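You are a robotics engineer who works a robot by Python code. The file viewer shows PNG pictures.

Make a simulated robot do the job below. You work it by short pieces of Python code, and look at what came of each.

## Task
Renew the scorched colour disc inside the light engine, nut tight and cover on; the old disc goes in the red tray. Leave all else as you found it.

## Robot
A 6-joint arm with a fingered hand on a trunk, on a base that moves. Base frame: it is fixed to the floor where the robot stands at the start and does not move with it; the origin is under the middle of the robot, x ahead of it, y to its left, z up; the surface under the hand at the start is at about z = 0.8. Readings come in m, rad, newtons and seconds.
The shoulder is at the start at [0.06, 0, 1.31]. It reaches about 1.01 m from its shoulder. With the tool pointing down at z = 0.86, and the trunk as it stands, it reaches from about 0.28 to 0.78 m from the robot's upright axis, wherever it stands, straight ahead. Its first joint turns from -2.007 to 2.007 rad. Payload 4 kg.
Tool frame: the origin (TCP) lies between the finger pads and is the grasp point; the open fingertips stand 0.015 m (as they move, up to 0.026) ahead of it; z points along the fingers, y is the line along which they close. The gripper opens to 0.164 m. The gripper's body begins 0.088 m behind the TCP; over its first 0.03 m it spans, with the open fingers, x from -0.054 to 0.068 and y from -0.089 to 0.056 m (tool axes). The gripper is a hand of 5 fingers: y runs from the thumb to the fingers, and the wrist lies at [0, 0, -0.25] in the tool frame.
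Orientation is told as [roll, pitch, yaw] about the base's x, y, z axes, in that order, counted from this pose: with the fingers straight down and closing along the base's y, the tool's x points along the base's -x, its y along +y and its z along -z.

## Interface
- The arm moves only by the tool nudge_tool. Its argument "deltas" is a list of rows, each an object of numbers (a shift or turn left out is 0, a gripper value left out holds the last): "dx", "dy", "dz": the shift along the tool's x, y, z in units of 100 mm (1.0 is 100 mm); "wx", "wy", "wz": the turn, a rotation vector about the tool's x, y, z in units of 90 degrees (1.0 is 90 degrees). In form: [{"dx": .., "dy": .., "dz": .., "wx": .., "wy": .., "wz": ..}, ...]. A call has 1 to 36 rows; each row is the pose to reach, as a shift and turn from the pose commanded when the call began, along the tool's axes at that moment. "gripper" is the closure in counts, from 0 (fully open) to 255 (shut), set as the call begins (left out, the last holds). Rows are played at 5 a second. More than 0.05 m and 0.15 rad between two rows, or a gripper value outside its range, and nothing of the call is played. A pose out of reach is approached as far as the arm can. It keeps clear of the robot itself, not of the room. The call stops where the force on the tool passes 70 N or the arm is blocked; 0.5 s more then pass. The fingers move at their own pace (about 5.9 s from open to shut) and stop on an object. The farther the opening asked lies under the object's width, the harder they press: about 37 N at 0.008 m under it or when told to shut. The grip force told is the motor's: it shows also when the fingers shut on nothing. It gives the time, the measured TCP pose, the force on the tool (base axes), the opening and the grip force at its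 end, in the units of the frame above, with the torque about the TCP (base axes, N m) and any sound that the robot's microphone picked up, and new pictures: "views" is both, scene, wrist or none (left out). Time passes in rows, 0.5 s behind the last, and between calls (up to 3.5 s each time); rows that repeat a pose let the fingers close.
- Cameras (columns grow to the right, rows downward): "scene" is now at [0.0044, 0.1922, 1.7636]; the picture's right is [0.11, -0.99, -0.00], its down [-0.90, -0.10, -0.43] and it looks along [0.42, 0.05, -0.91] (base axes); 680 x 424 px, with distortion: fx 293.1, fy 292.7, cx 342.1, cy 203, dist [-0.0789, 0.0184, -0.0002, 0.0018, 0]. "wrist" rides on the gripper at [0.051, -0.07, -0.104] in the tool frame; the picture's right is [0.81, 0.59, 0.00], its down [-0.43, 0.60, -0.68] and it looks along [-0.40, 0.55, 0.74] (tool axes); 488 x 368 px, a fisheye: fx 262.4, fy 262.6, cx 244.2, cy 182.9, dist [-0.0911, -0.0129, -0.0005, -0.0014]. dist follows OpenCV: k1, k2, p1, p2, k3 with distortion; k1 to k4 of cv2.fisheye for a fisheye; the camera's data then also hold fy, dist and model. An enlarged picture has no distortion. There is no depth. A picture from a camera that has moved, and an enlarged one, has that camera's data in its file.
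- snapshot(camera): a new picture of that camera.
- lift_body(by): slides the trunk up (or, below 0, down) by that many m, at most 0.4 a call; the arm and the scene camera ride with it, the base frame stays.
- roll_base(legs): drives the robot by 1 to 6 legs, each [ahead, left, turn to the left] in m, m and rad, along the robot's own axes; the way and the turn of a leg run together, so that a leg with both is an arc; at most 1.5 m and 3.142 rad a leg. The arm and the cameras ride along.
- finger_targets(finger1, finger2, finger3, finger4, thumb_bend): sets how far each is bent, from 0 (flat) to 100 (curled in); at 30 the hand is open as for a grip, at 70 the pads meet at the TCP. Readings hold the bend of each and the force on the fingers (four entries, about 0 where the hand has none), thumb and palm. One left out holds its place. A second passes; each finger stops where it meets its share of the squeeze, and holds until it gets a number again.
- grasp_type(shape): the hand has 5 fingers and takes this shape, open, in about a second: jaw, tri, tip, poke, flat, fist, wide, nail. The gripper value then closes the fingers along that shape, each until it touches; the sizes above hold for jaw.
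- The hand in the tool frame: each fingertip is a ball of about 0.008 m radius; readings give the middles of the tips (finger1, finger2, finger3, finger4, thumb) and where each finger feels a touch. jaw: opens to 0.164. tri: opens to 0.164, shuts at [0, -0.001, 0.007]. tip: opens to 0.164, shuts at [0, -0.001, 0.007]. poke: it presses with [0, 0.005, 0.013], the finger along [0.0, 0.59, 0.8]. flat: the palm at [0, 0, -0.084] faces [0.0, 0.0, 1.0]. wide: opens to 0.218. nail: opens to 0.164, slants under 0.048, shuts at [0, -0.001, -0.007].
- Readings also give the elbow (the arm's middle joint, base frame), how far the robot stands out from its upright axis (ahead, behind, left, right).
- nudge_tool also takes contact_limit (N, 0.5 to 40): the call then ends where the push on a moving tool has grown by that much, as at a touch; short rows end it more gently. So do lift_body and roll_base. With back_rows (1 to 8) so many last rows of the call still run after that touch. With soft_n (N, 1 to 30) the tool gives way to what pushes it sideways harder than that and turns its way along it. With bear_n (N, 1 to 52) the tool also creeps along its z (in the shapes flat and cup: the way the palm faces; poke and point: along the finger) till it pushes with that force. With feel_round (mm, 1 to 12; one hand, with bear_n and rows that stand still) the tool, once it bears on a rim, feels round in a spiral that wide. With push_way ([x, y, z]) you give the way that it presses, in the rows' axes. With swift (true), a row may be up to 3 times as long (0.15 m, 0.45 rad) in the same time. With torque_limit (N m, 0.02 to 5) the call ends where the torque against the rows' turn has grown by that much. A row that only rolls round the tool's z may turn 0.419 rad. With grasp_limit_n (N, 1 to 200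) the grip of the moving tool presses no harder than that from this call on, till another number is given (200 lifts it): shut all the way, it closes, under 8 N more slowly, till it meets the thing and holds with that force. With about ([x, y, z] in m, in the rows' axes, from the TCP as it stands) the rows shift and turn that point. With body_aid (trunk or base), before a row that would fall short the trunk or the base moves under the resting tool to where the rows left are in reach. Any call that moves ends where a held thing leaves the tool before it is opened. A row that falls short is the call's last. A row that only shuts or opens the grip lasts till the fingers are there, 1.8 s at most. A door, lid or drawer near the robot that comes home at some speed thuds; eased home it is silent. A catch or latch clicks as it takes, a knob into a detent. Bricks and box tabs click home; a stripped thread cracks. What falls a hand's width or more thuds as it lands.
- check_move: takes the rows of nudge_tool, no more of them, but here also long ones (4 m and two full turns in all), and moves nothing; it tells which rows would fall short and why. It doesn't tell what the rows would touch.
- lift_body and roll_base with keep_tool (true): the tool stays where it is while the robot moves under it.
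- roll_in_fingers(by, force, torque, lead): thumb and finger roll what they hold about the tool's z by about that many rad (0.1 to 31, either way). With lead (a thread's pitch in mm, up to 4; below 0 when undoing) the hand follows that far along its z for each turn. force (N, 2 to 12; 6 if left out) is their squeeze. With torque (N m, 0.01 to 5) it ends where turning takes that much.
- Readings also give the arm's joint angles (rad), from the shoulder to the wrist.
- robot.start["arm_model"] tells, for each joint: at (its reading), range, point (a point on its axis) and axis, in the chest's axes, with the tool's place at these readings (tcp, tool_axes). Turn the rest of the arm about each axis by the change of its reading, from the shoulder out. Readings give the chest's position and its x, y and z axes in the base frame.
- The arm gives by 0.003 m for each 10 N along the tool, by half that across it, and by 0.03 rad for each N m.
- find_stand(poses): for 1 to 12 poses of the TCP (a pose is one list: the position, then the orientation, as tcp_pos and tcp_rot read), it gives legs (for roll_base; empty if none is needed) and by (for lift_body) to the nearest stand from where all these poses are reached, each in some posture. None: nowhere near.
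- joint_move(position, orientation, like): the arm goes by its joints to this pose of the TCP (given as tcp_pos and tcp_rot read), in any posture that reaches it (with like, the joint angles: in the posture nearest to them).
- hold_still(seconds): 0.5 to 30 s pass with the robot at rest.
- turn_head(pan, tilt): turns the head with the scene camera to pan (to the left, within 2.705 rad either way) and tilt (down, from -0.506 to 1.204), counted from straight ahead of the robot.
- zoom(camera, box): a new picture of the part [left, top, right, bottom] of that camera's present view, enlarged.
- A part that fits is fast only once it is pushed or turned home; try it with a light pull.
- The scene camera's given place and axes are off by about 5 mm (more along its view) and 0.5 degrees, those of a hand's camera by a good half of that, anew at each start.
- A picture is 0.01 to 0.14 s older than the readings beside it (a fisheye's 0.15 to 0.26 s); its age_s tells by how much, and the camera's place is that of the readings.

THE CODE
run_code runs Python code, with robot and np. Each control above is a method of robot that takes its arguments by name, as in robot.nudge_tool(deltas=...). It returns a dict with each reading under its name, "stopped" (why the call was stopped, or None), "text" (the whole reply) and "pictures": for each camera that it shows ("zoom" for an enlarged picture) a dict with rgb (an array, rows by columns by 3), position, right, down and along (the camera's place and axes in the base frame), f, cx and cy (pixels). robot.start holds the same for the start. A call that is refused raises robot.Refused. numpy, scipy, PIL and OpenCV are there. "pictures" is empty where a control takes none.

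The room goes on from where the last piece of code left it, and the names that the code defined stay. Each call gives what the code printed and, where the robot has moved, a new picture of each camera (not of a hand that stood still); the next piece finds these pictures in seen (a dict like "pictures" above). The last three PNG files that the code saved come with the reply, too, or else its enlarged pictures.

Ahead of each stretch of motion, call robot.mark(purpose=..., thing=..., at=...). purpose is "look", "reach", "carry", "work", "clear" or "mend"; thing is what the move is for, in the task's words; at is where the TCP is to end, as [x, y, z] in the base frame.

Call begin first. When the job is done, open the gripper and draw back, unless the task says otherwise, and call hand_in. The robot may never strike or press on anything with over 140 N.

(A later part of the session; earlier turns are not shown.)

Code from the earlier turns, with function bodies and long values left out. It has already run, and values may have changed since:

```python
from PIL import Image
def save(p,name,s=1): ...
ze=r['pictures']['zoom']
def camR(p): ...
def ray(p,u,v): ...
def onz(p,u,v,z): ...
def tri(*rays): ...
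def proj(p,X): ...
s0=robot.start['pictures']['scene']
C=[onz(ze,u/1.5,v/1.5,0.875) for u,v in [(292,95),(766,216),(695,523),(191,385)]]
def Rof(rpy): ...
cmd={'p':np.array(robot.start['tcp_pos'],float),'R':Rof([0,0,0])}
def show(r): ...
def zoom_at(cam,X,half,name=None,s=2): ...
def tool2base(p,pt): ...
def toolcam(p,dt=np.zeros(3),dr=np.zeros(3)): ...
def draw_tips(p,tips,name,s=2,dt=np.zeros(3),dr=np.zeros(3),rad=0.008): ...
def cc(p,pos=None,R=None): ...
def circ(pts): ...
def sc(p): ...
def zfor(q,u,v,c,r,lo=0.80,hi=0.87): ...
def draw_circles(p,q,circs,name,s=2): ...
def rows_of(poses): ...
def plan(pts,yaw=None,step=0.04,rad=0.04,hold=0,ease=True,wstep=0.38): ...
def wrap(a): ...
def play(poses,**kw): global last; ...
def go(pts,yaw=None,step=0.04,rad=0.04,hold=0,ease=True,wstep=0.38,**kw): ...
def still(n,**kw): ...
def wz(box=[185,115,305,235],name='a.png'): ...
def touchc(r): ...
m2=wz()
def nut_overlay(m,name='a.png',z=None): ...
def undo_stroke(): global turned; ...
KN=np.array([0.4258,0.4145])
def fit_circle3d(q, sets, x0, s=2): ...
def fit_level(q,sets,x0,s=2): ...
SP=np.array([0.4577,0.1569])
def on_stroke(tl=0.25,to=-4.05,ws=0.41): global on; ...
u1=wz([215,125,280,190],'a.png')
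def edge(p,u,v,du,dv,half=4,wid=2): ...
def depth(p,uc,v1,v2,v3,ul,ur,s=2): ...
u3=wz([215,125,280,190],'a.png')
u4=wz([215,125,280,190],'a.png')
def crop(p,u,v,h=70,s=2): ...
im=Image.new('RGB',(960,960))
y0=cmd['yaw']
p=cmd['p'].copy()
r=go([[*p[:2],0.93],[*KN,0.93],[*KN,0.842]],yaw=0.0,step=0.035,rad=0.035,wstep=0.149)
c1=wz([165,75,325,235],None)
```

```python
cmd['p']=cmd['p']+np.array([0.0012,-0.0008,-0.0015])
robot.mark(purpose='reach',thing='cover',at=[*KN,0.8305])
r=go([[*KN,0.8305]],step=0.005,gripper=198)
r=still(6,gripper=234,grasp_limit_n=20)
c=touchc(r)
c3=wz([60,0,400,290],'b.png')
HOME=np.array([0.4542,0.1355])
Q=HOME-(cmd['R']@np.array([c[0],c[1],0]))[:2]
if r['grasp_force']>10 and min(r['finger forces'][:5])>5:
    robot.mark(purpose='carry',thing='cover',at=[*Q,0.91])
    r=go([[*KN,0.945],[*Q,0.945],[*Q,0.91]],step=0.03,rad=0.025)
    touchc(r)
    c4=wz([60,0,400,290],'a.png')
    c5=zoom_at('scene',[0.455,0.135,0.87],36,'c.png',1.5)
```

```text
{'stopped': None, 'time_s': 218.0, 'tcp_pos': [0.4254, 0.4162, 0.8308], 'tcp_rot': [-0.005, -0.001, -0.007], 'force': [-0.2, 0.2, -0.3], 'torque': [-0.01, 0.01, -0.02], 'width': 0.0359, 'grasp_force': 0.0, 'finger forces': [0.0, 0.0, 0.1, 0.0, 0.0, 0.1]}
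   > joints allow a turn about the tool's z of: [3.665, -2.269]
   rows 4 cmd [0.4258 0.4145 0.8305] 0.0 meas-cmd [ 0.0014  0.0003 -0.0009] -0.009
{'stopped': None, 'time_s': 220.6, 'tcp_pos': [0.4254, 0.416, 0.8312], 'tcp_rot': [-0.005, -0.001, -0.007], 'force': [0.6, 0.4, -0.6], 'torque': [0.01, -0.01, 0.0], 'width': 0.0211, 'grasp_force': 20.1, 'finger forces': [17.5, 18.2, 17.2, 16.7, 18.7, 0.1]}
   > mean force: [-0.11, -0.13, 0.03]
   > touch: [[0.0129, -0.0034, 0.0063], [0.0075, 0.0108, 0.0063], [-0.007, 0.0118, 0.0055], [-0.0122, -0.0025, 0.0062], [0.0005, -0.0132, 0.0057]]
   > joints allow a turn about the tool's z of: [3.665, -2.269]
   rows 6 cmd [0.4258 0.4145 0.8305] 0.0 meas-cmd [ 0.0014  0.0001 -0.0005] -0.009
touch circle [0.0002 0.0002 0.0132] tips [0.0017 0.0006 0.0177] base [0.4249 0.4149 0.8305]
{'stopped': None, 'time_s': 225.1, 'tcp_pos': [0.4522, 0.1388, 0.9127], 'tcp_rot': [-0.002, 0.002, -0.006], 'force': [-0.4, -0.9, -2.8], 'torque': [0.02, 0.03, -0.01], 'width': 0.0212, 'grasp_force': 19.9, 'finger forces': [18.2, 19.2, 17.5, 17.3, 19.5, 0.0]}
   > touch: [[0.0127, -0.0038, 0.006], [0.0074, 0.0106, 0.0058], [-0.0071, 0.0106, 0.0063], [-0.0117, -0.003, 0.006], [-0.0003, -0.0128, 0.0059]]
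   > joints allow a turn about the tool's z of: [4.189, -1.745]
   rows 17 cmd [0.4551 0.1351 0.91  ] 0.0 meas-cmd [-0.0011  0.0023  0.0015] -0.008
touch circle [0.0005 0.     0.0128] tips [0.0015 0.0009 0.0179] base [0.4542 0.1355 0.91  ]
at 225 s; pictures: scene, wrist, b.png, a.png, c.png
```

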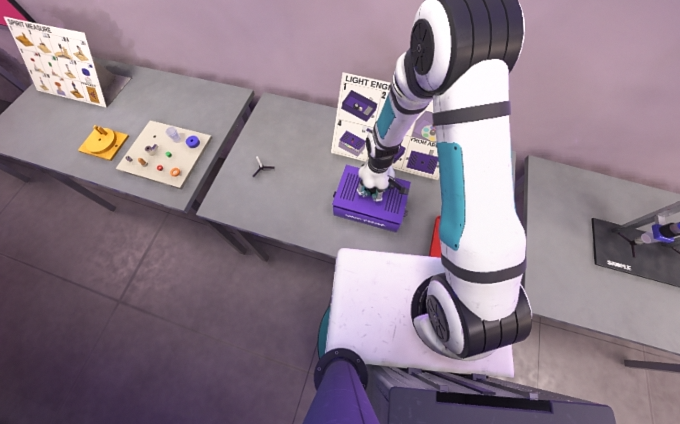

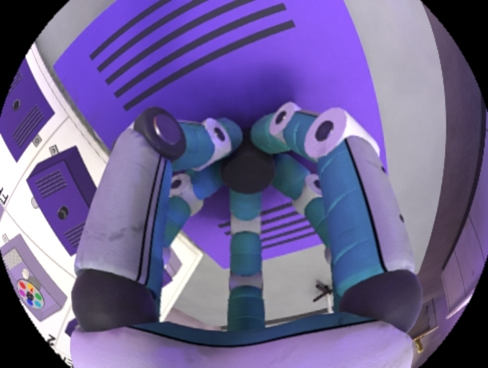

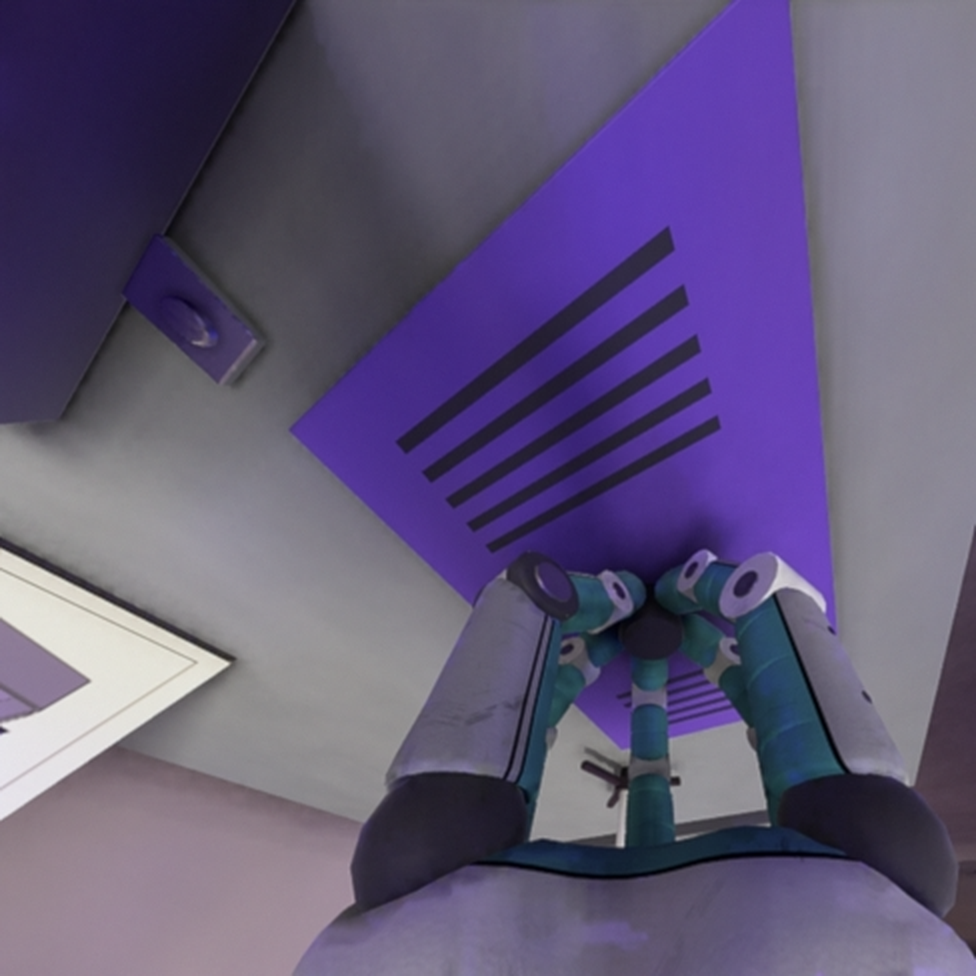

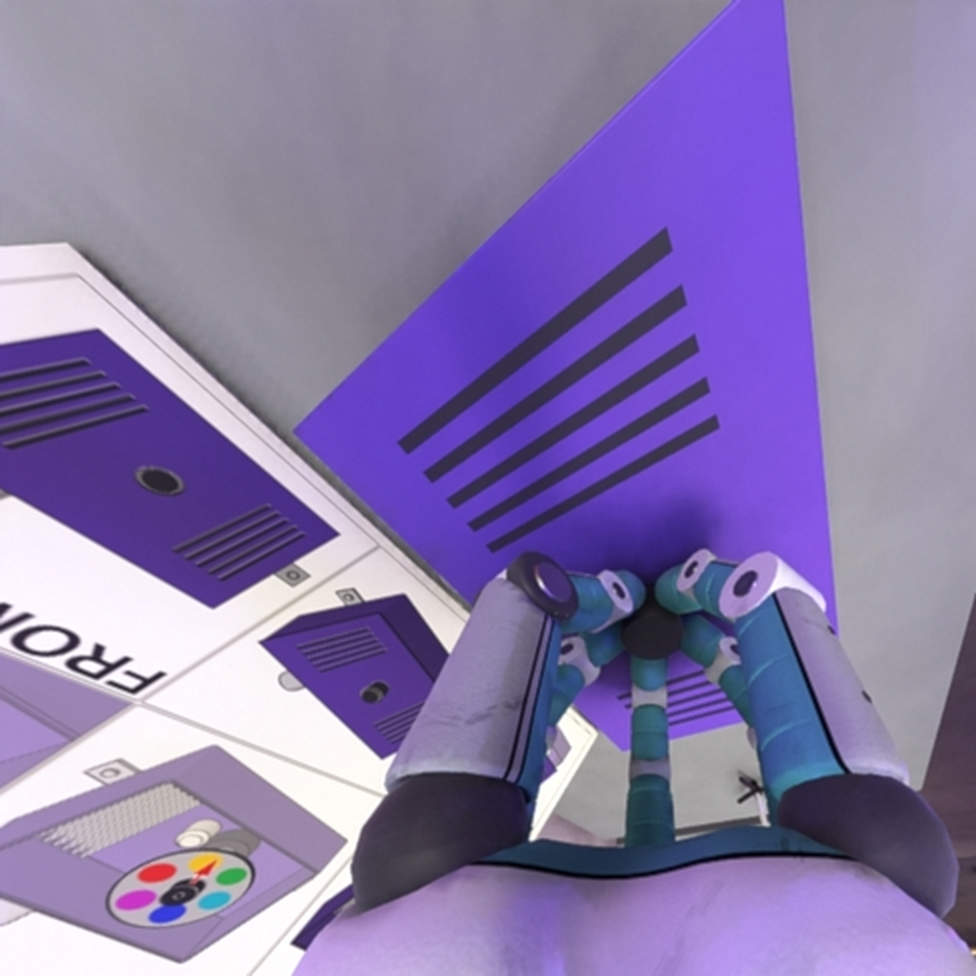

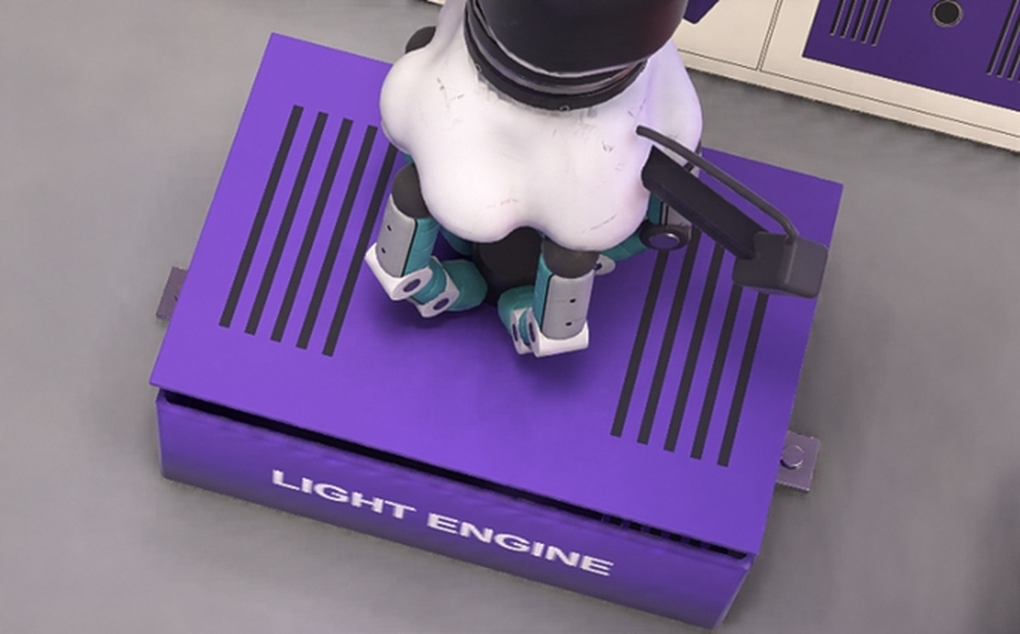

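```python
def s0cam(p):
    q=dict(p)
    for k in ('right','down','along','position'): q[k]=s0[k]
    return q
def rigid(A,B):
    A=np.array(A)[:,:2];B=np.array(B)[:,:2]; a=A-A.mean(0); b=B-B.mean(0)
    return B.mean(0)-A.mean(0), np.arctan2((a[:,0]*b[:,1]-a[:,1]*b[:,0]).sum(),(a*b).sum()), np.linalg.norm(b)/np.linalg.norm(a)
for z in (0.891,0.892,0.893):
    N=[onz(s0cam(c5),u/1.5,v/1.5,z) for u,v in [(273,33),(843,185),(756,555),(149,382)]]
    print(z,rigid(C,N)); 
print(np.array(N)-np.array(C))
print('fixed',[onz(s0cam(c5),u/1.5,v/1.5,0.8)-onz(ze,a/1.5,b/1.5,0.8) for (u,v),(a,b) in [((821,437),(753,416)),((810,491),(744,461)),((156,319),(193,314))]])
```

```text
0.891 (array([-0.0003, -0.0004]), np.float64(-0.010141145302001235), np.float64(1.005788640271399))
0.892 (array([-0.0008, -0.0003]), np.float64(-0.010141145302001267), np.float64(1.0046360060285942))
0.893 (array([-0.0013, -0.0003]), np.float64(-0.010141145302001347), np.float64(1.0034833717857896))
[[ 0.0006 -0.0007  0.018 ]
 [-0.0026 -0.0007  0.018 ]
 [-0.0031  0.0001  0.018 ]
 [-0.0002  0.0002  0.018 ]]
fixed [array([ 0.0007, -0.002 ,  0.    ]), array([ 0.0004, -0.0018,  0.    ]), array([-0.0006, -0.0012,  0.    ])]
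at 225 s; pictures: none, as the robot has not moved
```

```python
Q2=Q+np.array([0.001,-0.0012])
robot.mark(purpose='carry',thing='cover',at=[*Q2,0.894])
P=[(np.array([*Q2,z]),0.010) for z in np.arange(0.908,0.8855,-0.002)]
r=play(P,contact_limit=9)
c6=zoom_at('scene',[0.455,0.135,0.87],36,'c.png',1.5)
c7=wz([60,0,400,290],'a.png')
```

```text
{'stopped': "stopped in row 12: the force on the tool changed by as much as was asked; the commanded pose now lies on the row's line, as far along as the tool got", 'time_s': 228.1, 'tcp_pos': [0.4531, 0.1366, 0.893], 'tcp_rot': [-0.008, 0.002, 0.002], 'force': [0.2, -0.2, -2.2], 'torque': [-0.03, -0.04, 0.01], 'width': 0.0214, 'grasp_force': 19.7, 'finger forces': [19.6, 20.5, 18.0, 18.8, 19.0, 0.1]}
   > touch: [[0.0123, -0.004, 0.0059], [0.0076, 0.0112, 0.0061], [-0.0069, 0.0113, 0.0054], [-0.0127, -0.0034, 0.0056], [-0.0002, -0.0133, 0.0063]]
   > joints allow a turn about the tool's z of: [4.189, -1.745]
   > stopped in row 12: the force on the tool changed by as much as was asked; the commanded pose now lies on the row's line, as far along as the tool got
   rows 12 cmd [0.4561 0.1339 0.8918] 0.0 meas-cmd [-0.0012  0.0013  0.    ] 0.0
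at 228 s; pictures: scene, wrist, c.png, a.png
```

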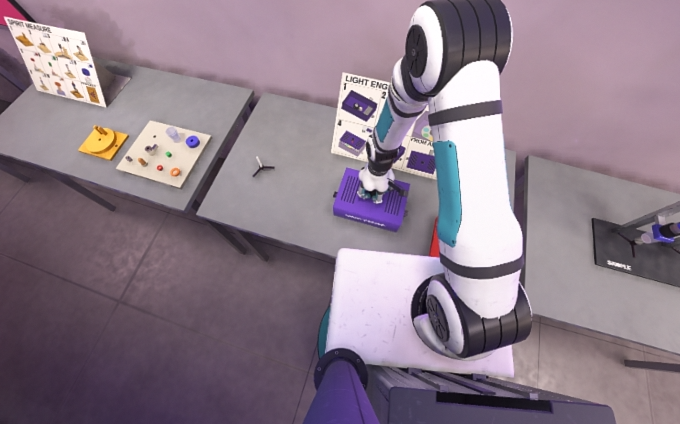

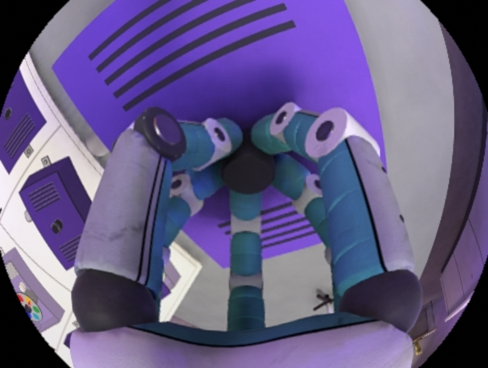

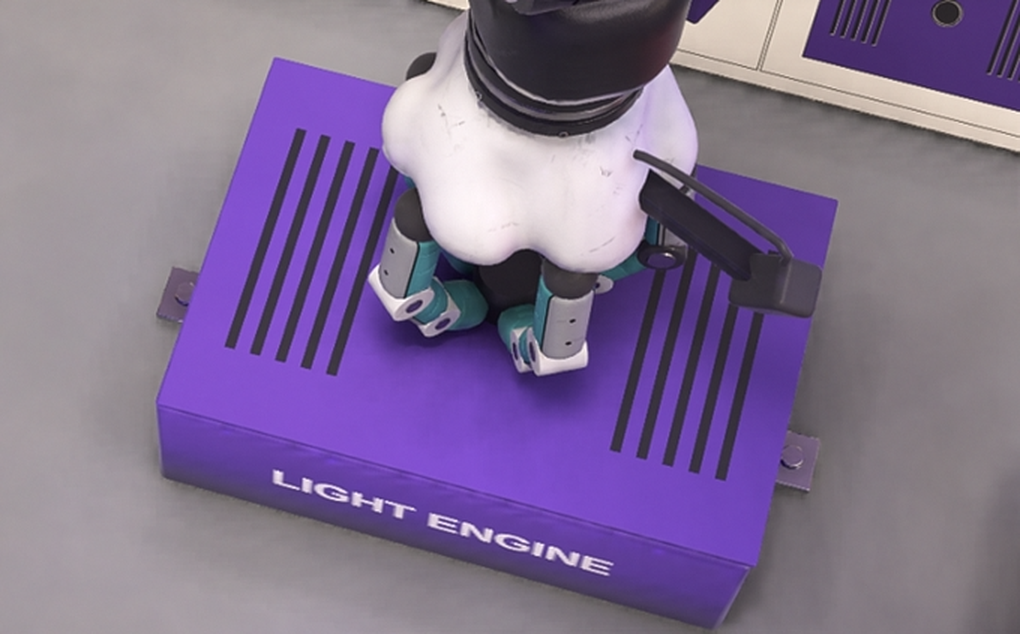

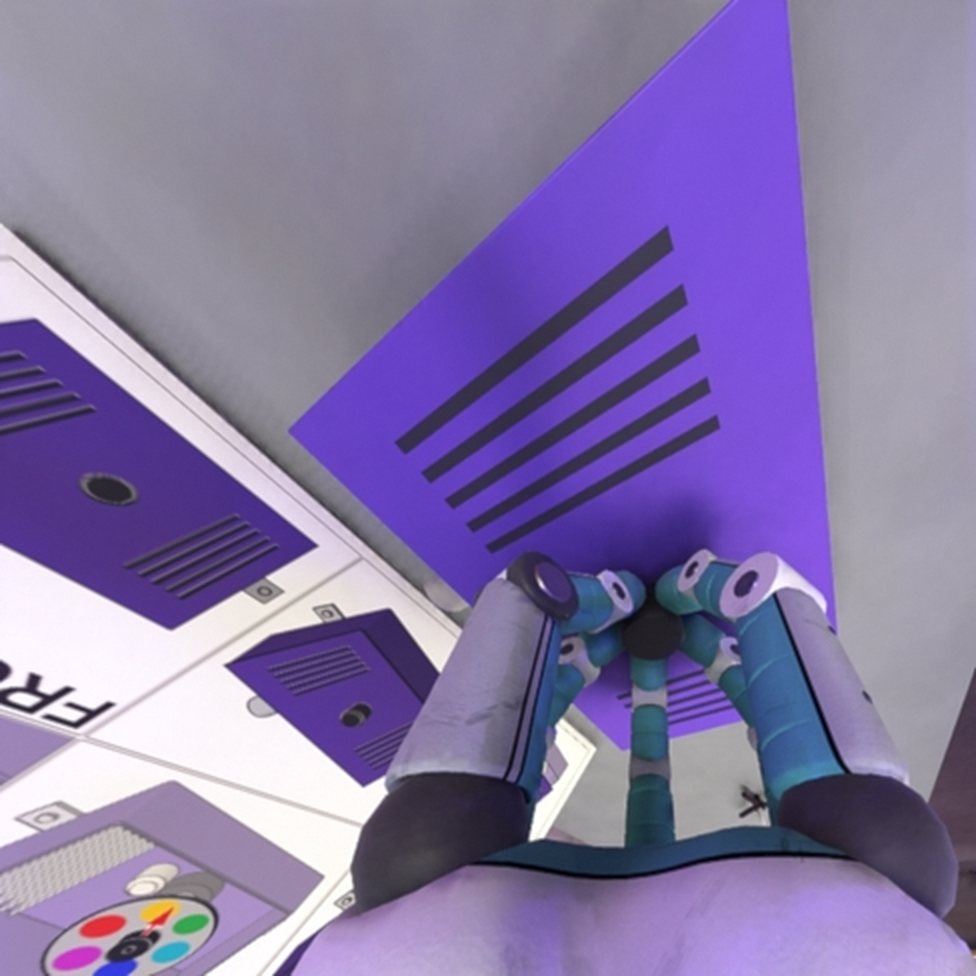

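```python
N=[onz(s0cam(c6),u/1.5,v/1.5,0.875) for u,v in [(275,57),(838,200),(751,568),(155,403)]]
print(rigid(C,N)); print(np.array(N)-np.array(C))
robot.mark(purpose='work',thing='cover',at=list(cmd['p']))
r=still(5,bear_n=12)
robot.mark(purpose='clear',thing='cover',at=[0.44,0.0,1.03])
r=still(1,gripper=170)
p=cmd['p'].copy()
if r['width']>0.04:
    r=go([[*p[:2],1.0],[0.44,0.0,1.03]],step=0.03,rad=0.05,gripper=0)
c8=zoom_at('scene',[0.455,0.135,0.87],36,'c.png',1.5)
c9=wz([100,20,400,290],'a.png')
save(robot.zoom(camera='scene',box=[230,110,520,275])['pictures']['zoom'],'b.png',1.7)
```

```text
(array([ 0.    , -0.0018]), np.float64(-0.0013323431630470125), np.float64(1.0045386405753798))
[[ 0.0008 -0.0017 -0.    ]
 [ 0.001  -0.0025 -0.    ]
 [-0.0011 -0.0013  0.    ]
 [-0.0005 -0.0016  0.    ]]
{'stopped': None, 'time_s': 229.2, 'tcp_pos': [0.4531, 0.1368, 0.8926], 'tcp_rot': [-0.008, 0.002, 0.001], 'force': [0.3, -2.2, 9.3], 'torque': [-0.07, -0.02, -0.01], 'width': 0.0215, 'grasp_force': 19.8, 'finger forces': [20.1, 20.3, 17.8, 19.6, 21.0, 0.0]}
   > mean force: [-0.52, -1.26, 8.3]
   > touch: [[0.0132, -0.0042, 0.0062], [0.0077, 0.0108, 0.0064], [-0.0072, 0.0114, 0.0049], [-0.0113, -0.0036, 0.0051], [-0.0001, -0.0135, 0.0056]]
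   > joints allow a turn about the tool's z of: [4.189, -1.745]
   rows 5 cmd [0.4561 0.1339 0.8914] 0.0 meas-cmd [-0.0012  0.0015  0.    ] -0.001
{'stopped': None, 'time_s': 231.3, 'tcp_pos': [0.4532, 0.1366, 0.893], 'tcp_rot': [-0.006, 0.002, 0.002], 'force': [0.4, 0.2, -0.1], 'torque': [-0.01, 0.02, -0.03], 'width': 0.0535, 'grasp_force': 0.1, 'finger forces': [0.0, 0.1, 0.0, 0.0, 0.0, 0.1]}
   > mean force: [-0.32, 0.06, -0.15]
   > joints allow a turn about the tool's z of: [4.189, -1.745]
   rows 1 cmd [0.4561 0.1339 0.8914] 0.0 meas-cmd [-0.0011  0.0013  0.0004] -0.0
{'stopped': None, 'time_s': 233.9, 'tcp_pos': [0.4377, 0.0022, 1.0271], 'tcp_rot': [-0.003, 0.003, 0.0], 'force': [-0.2, -0.3, -0.7], 'torque': [0.0, -0.02, 0.01], 'width': 0.1641, 'grasp_force': 0.0, 'finger forces': [0.0, 0.0, 0.0, 0.0, 0.0, 0.0]}
   > joints allow a turn about the tool's z of: [4.538, -1.396]
   rows 11 cmd [0.44 0.   1.03] 0.0 meas-cmd [-0.0005  0.0008 -0.0041] -0.002
at 234 s; pictures: scene, wrist, c.png, a.png, b.png
```

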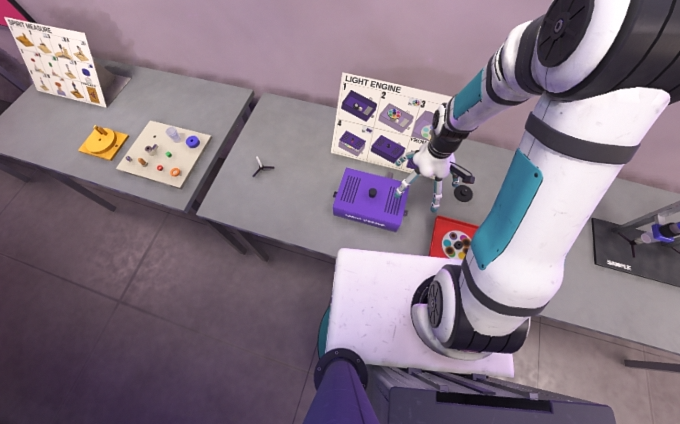

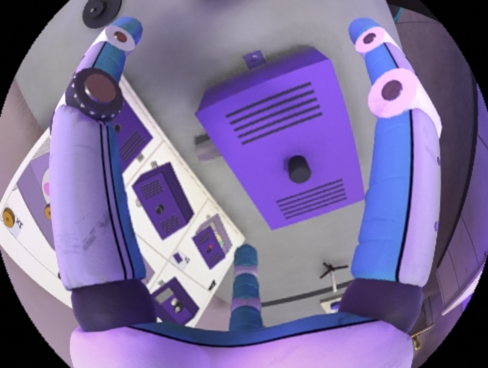

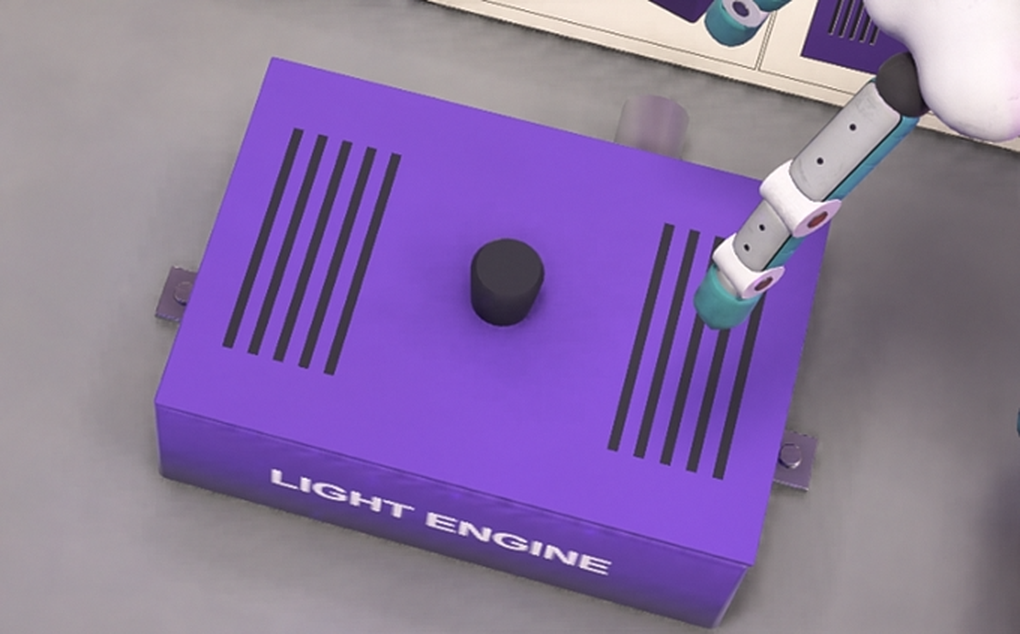

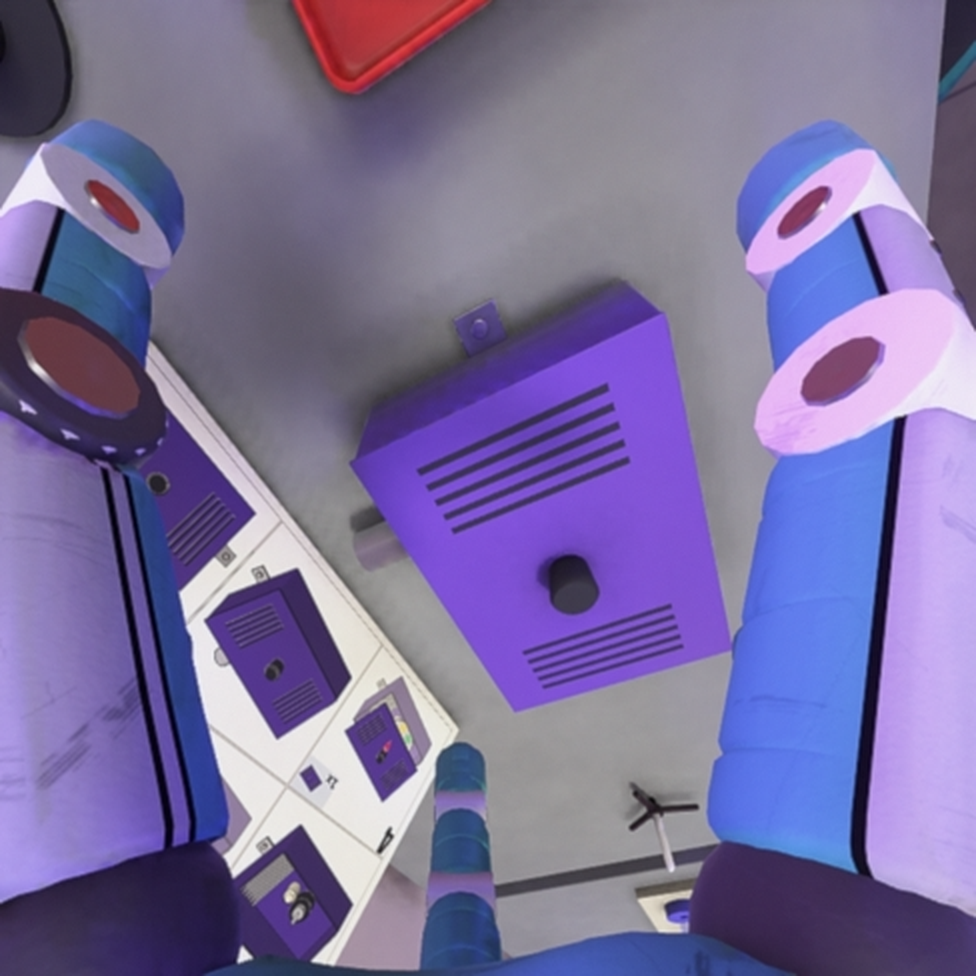

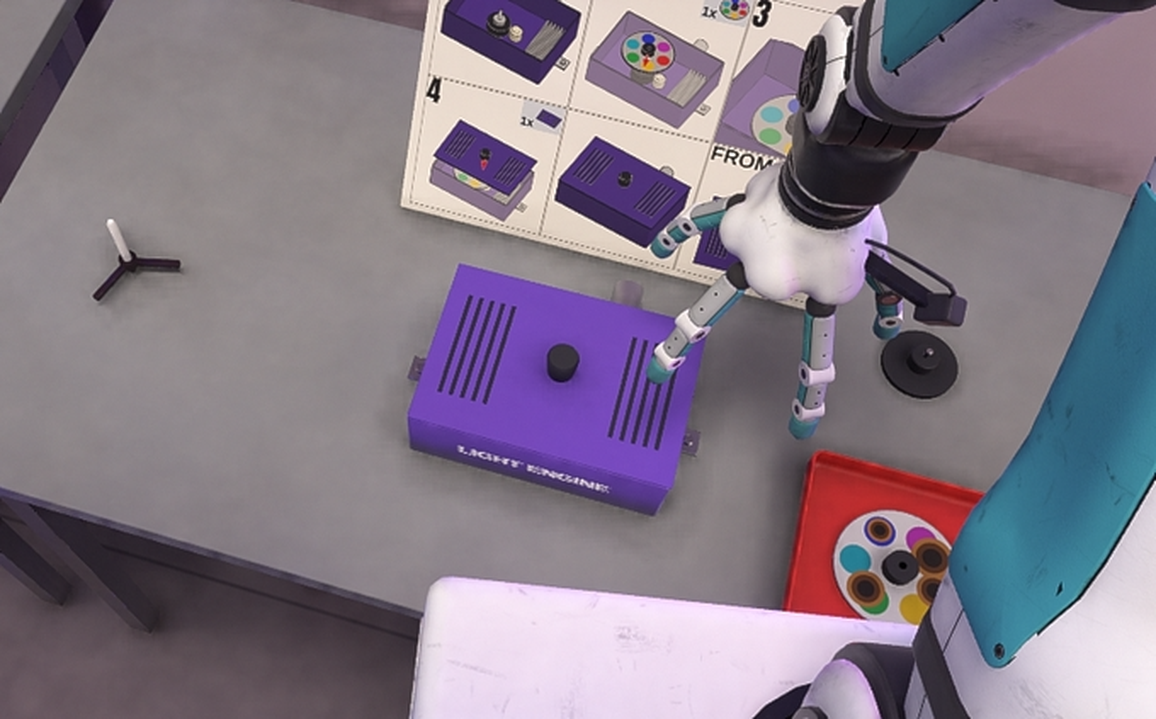

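```python
zf=robot.zoom(camera='scene',box=[320,155,430,240])['pictures']['zoom']
im=Image.new('RGB',(680,2*423)); im.paste(Image.fromarray(ze['rgb']),(0,0)); im.paste(Image.fromarray(zf['rgb']),(0,423)); im.resize((1020,1269),Image.LANCZOS).save('a.png')
wz([185,35,345,130],'b.png');
```

```text
at 234 s; pictures: a.png, b.png
```

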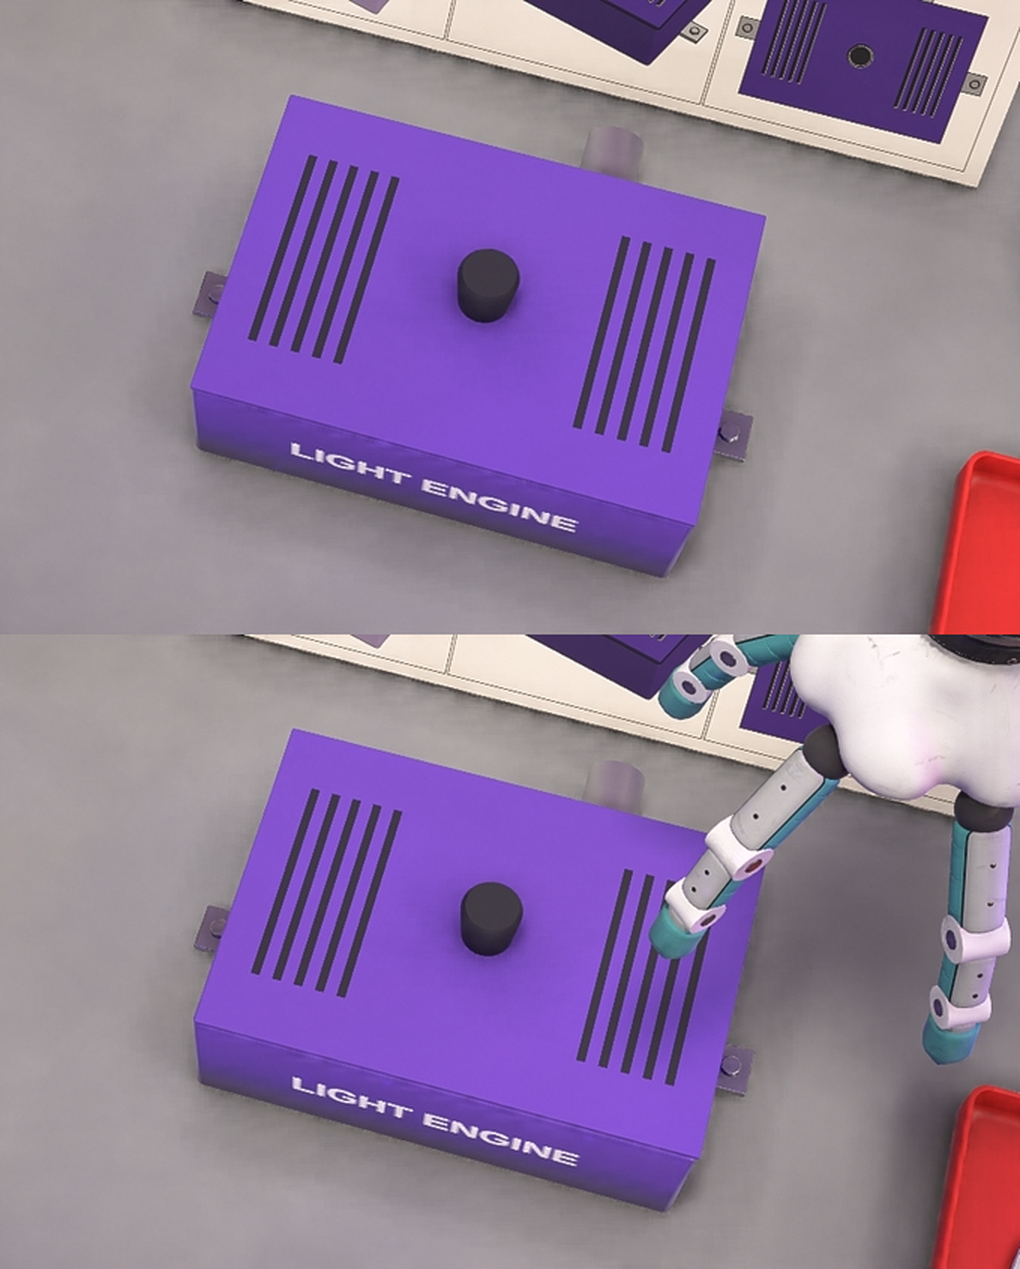

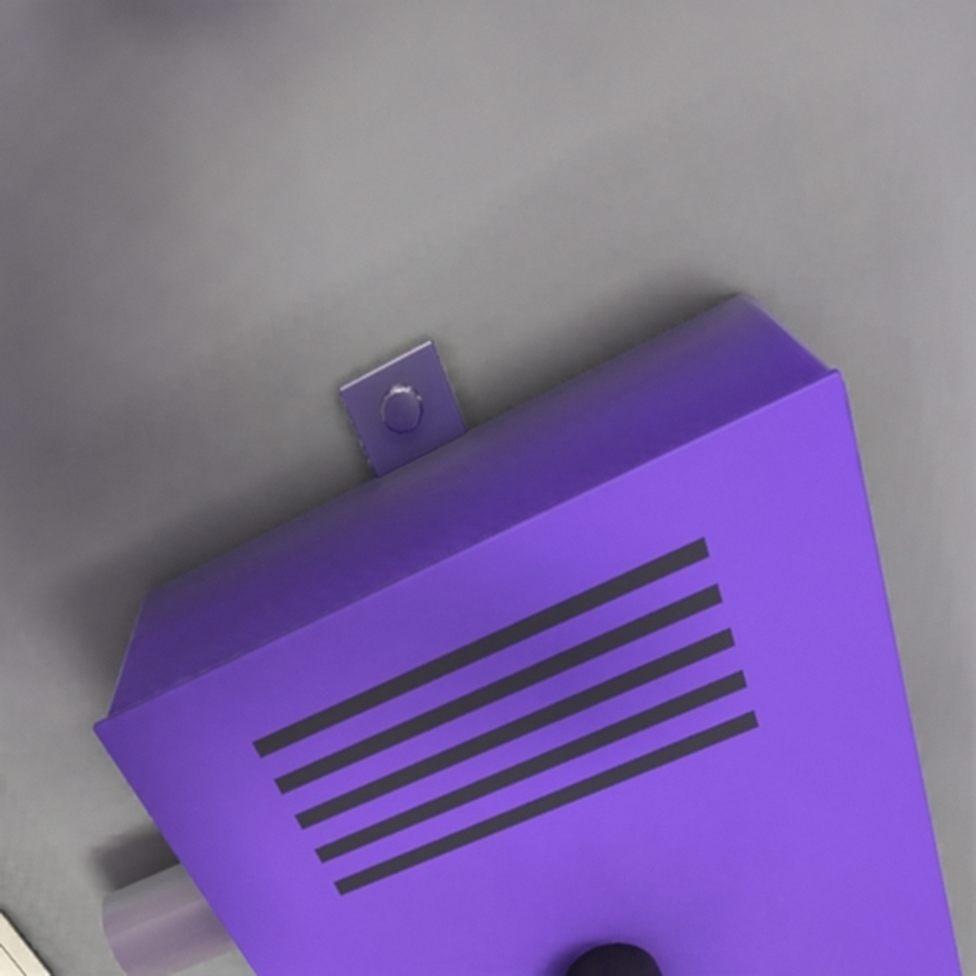

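Request:
hand_in()

```text
Handed in.
```

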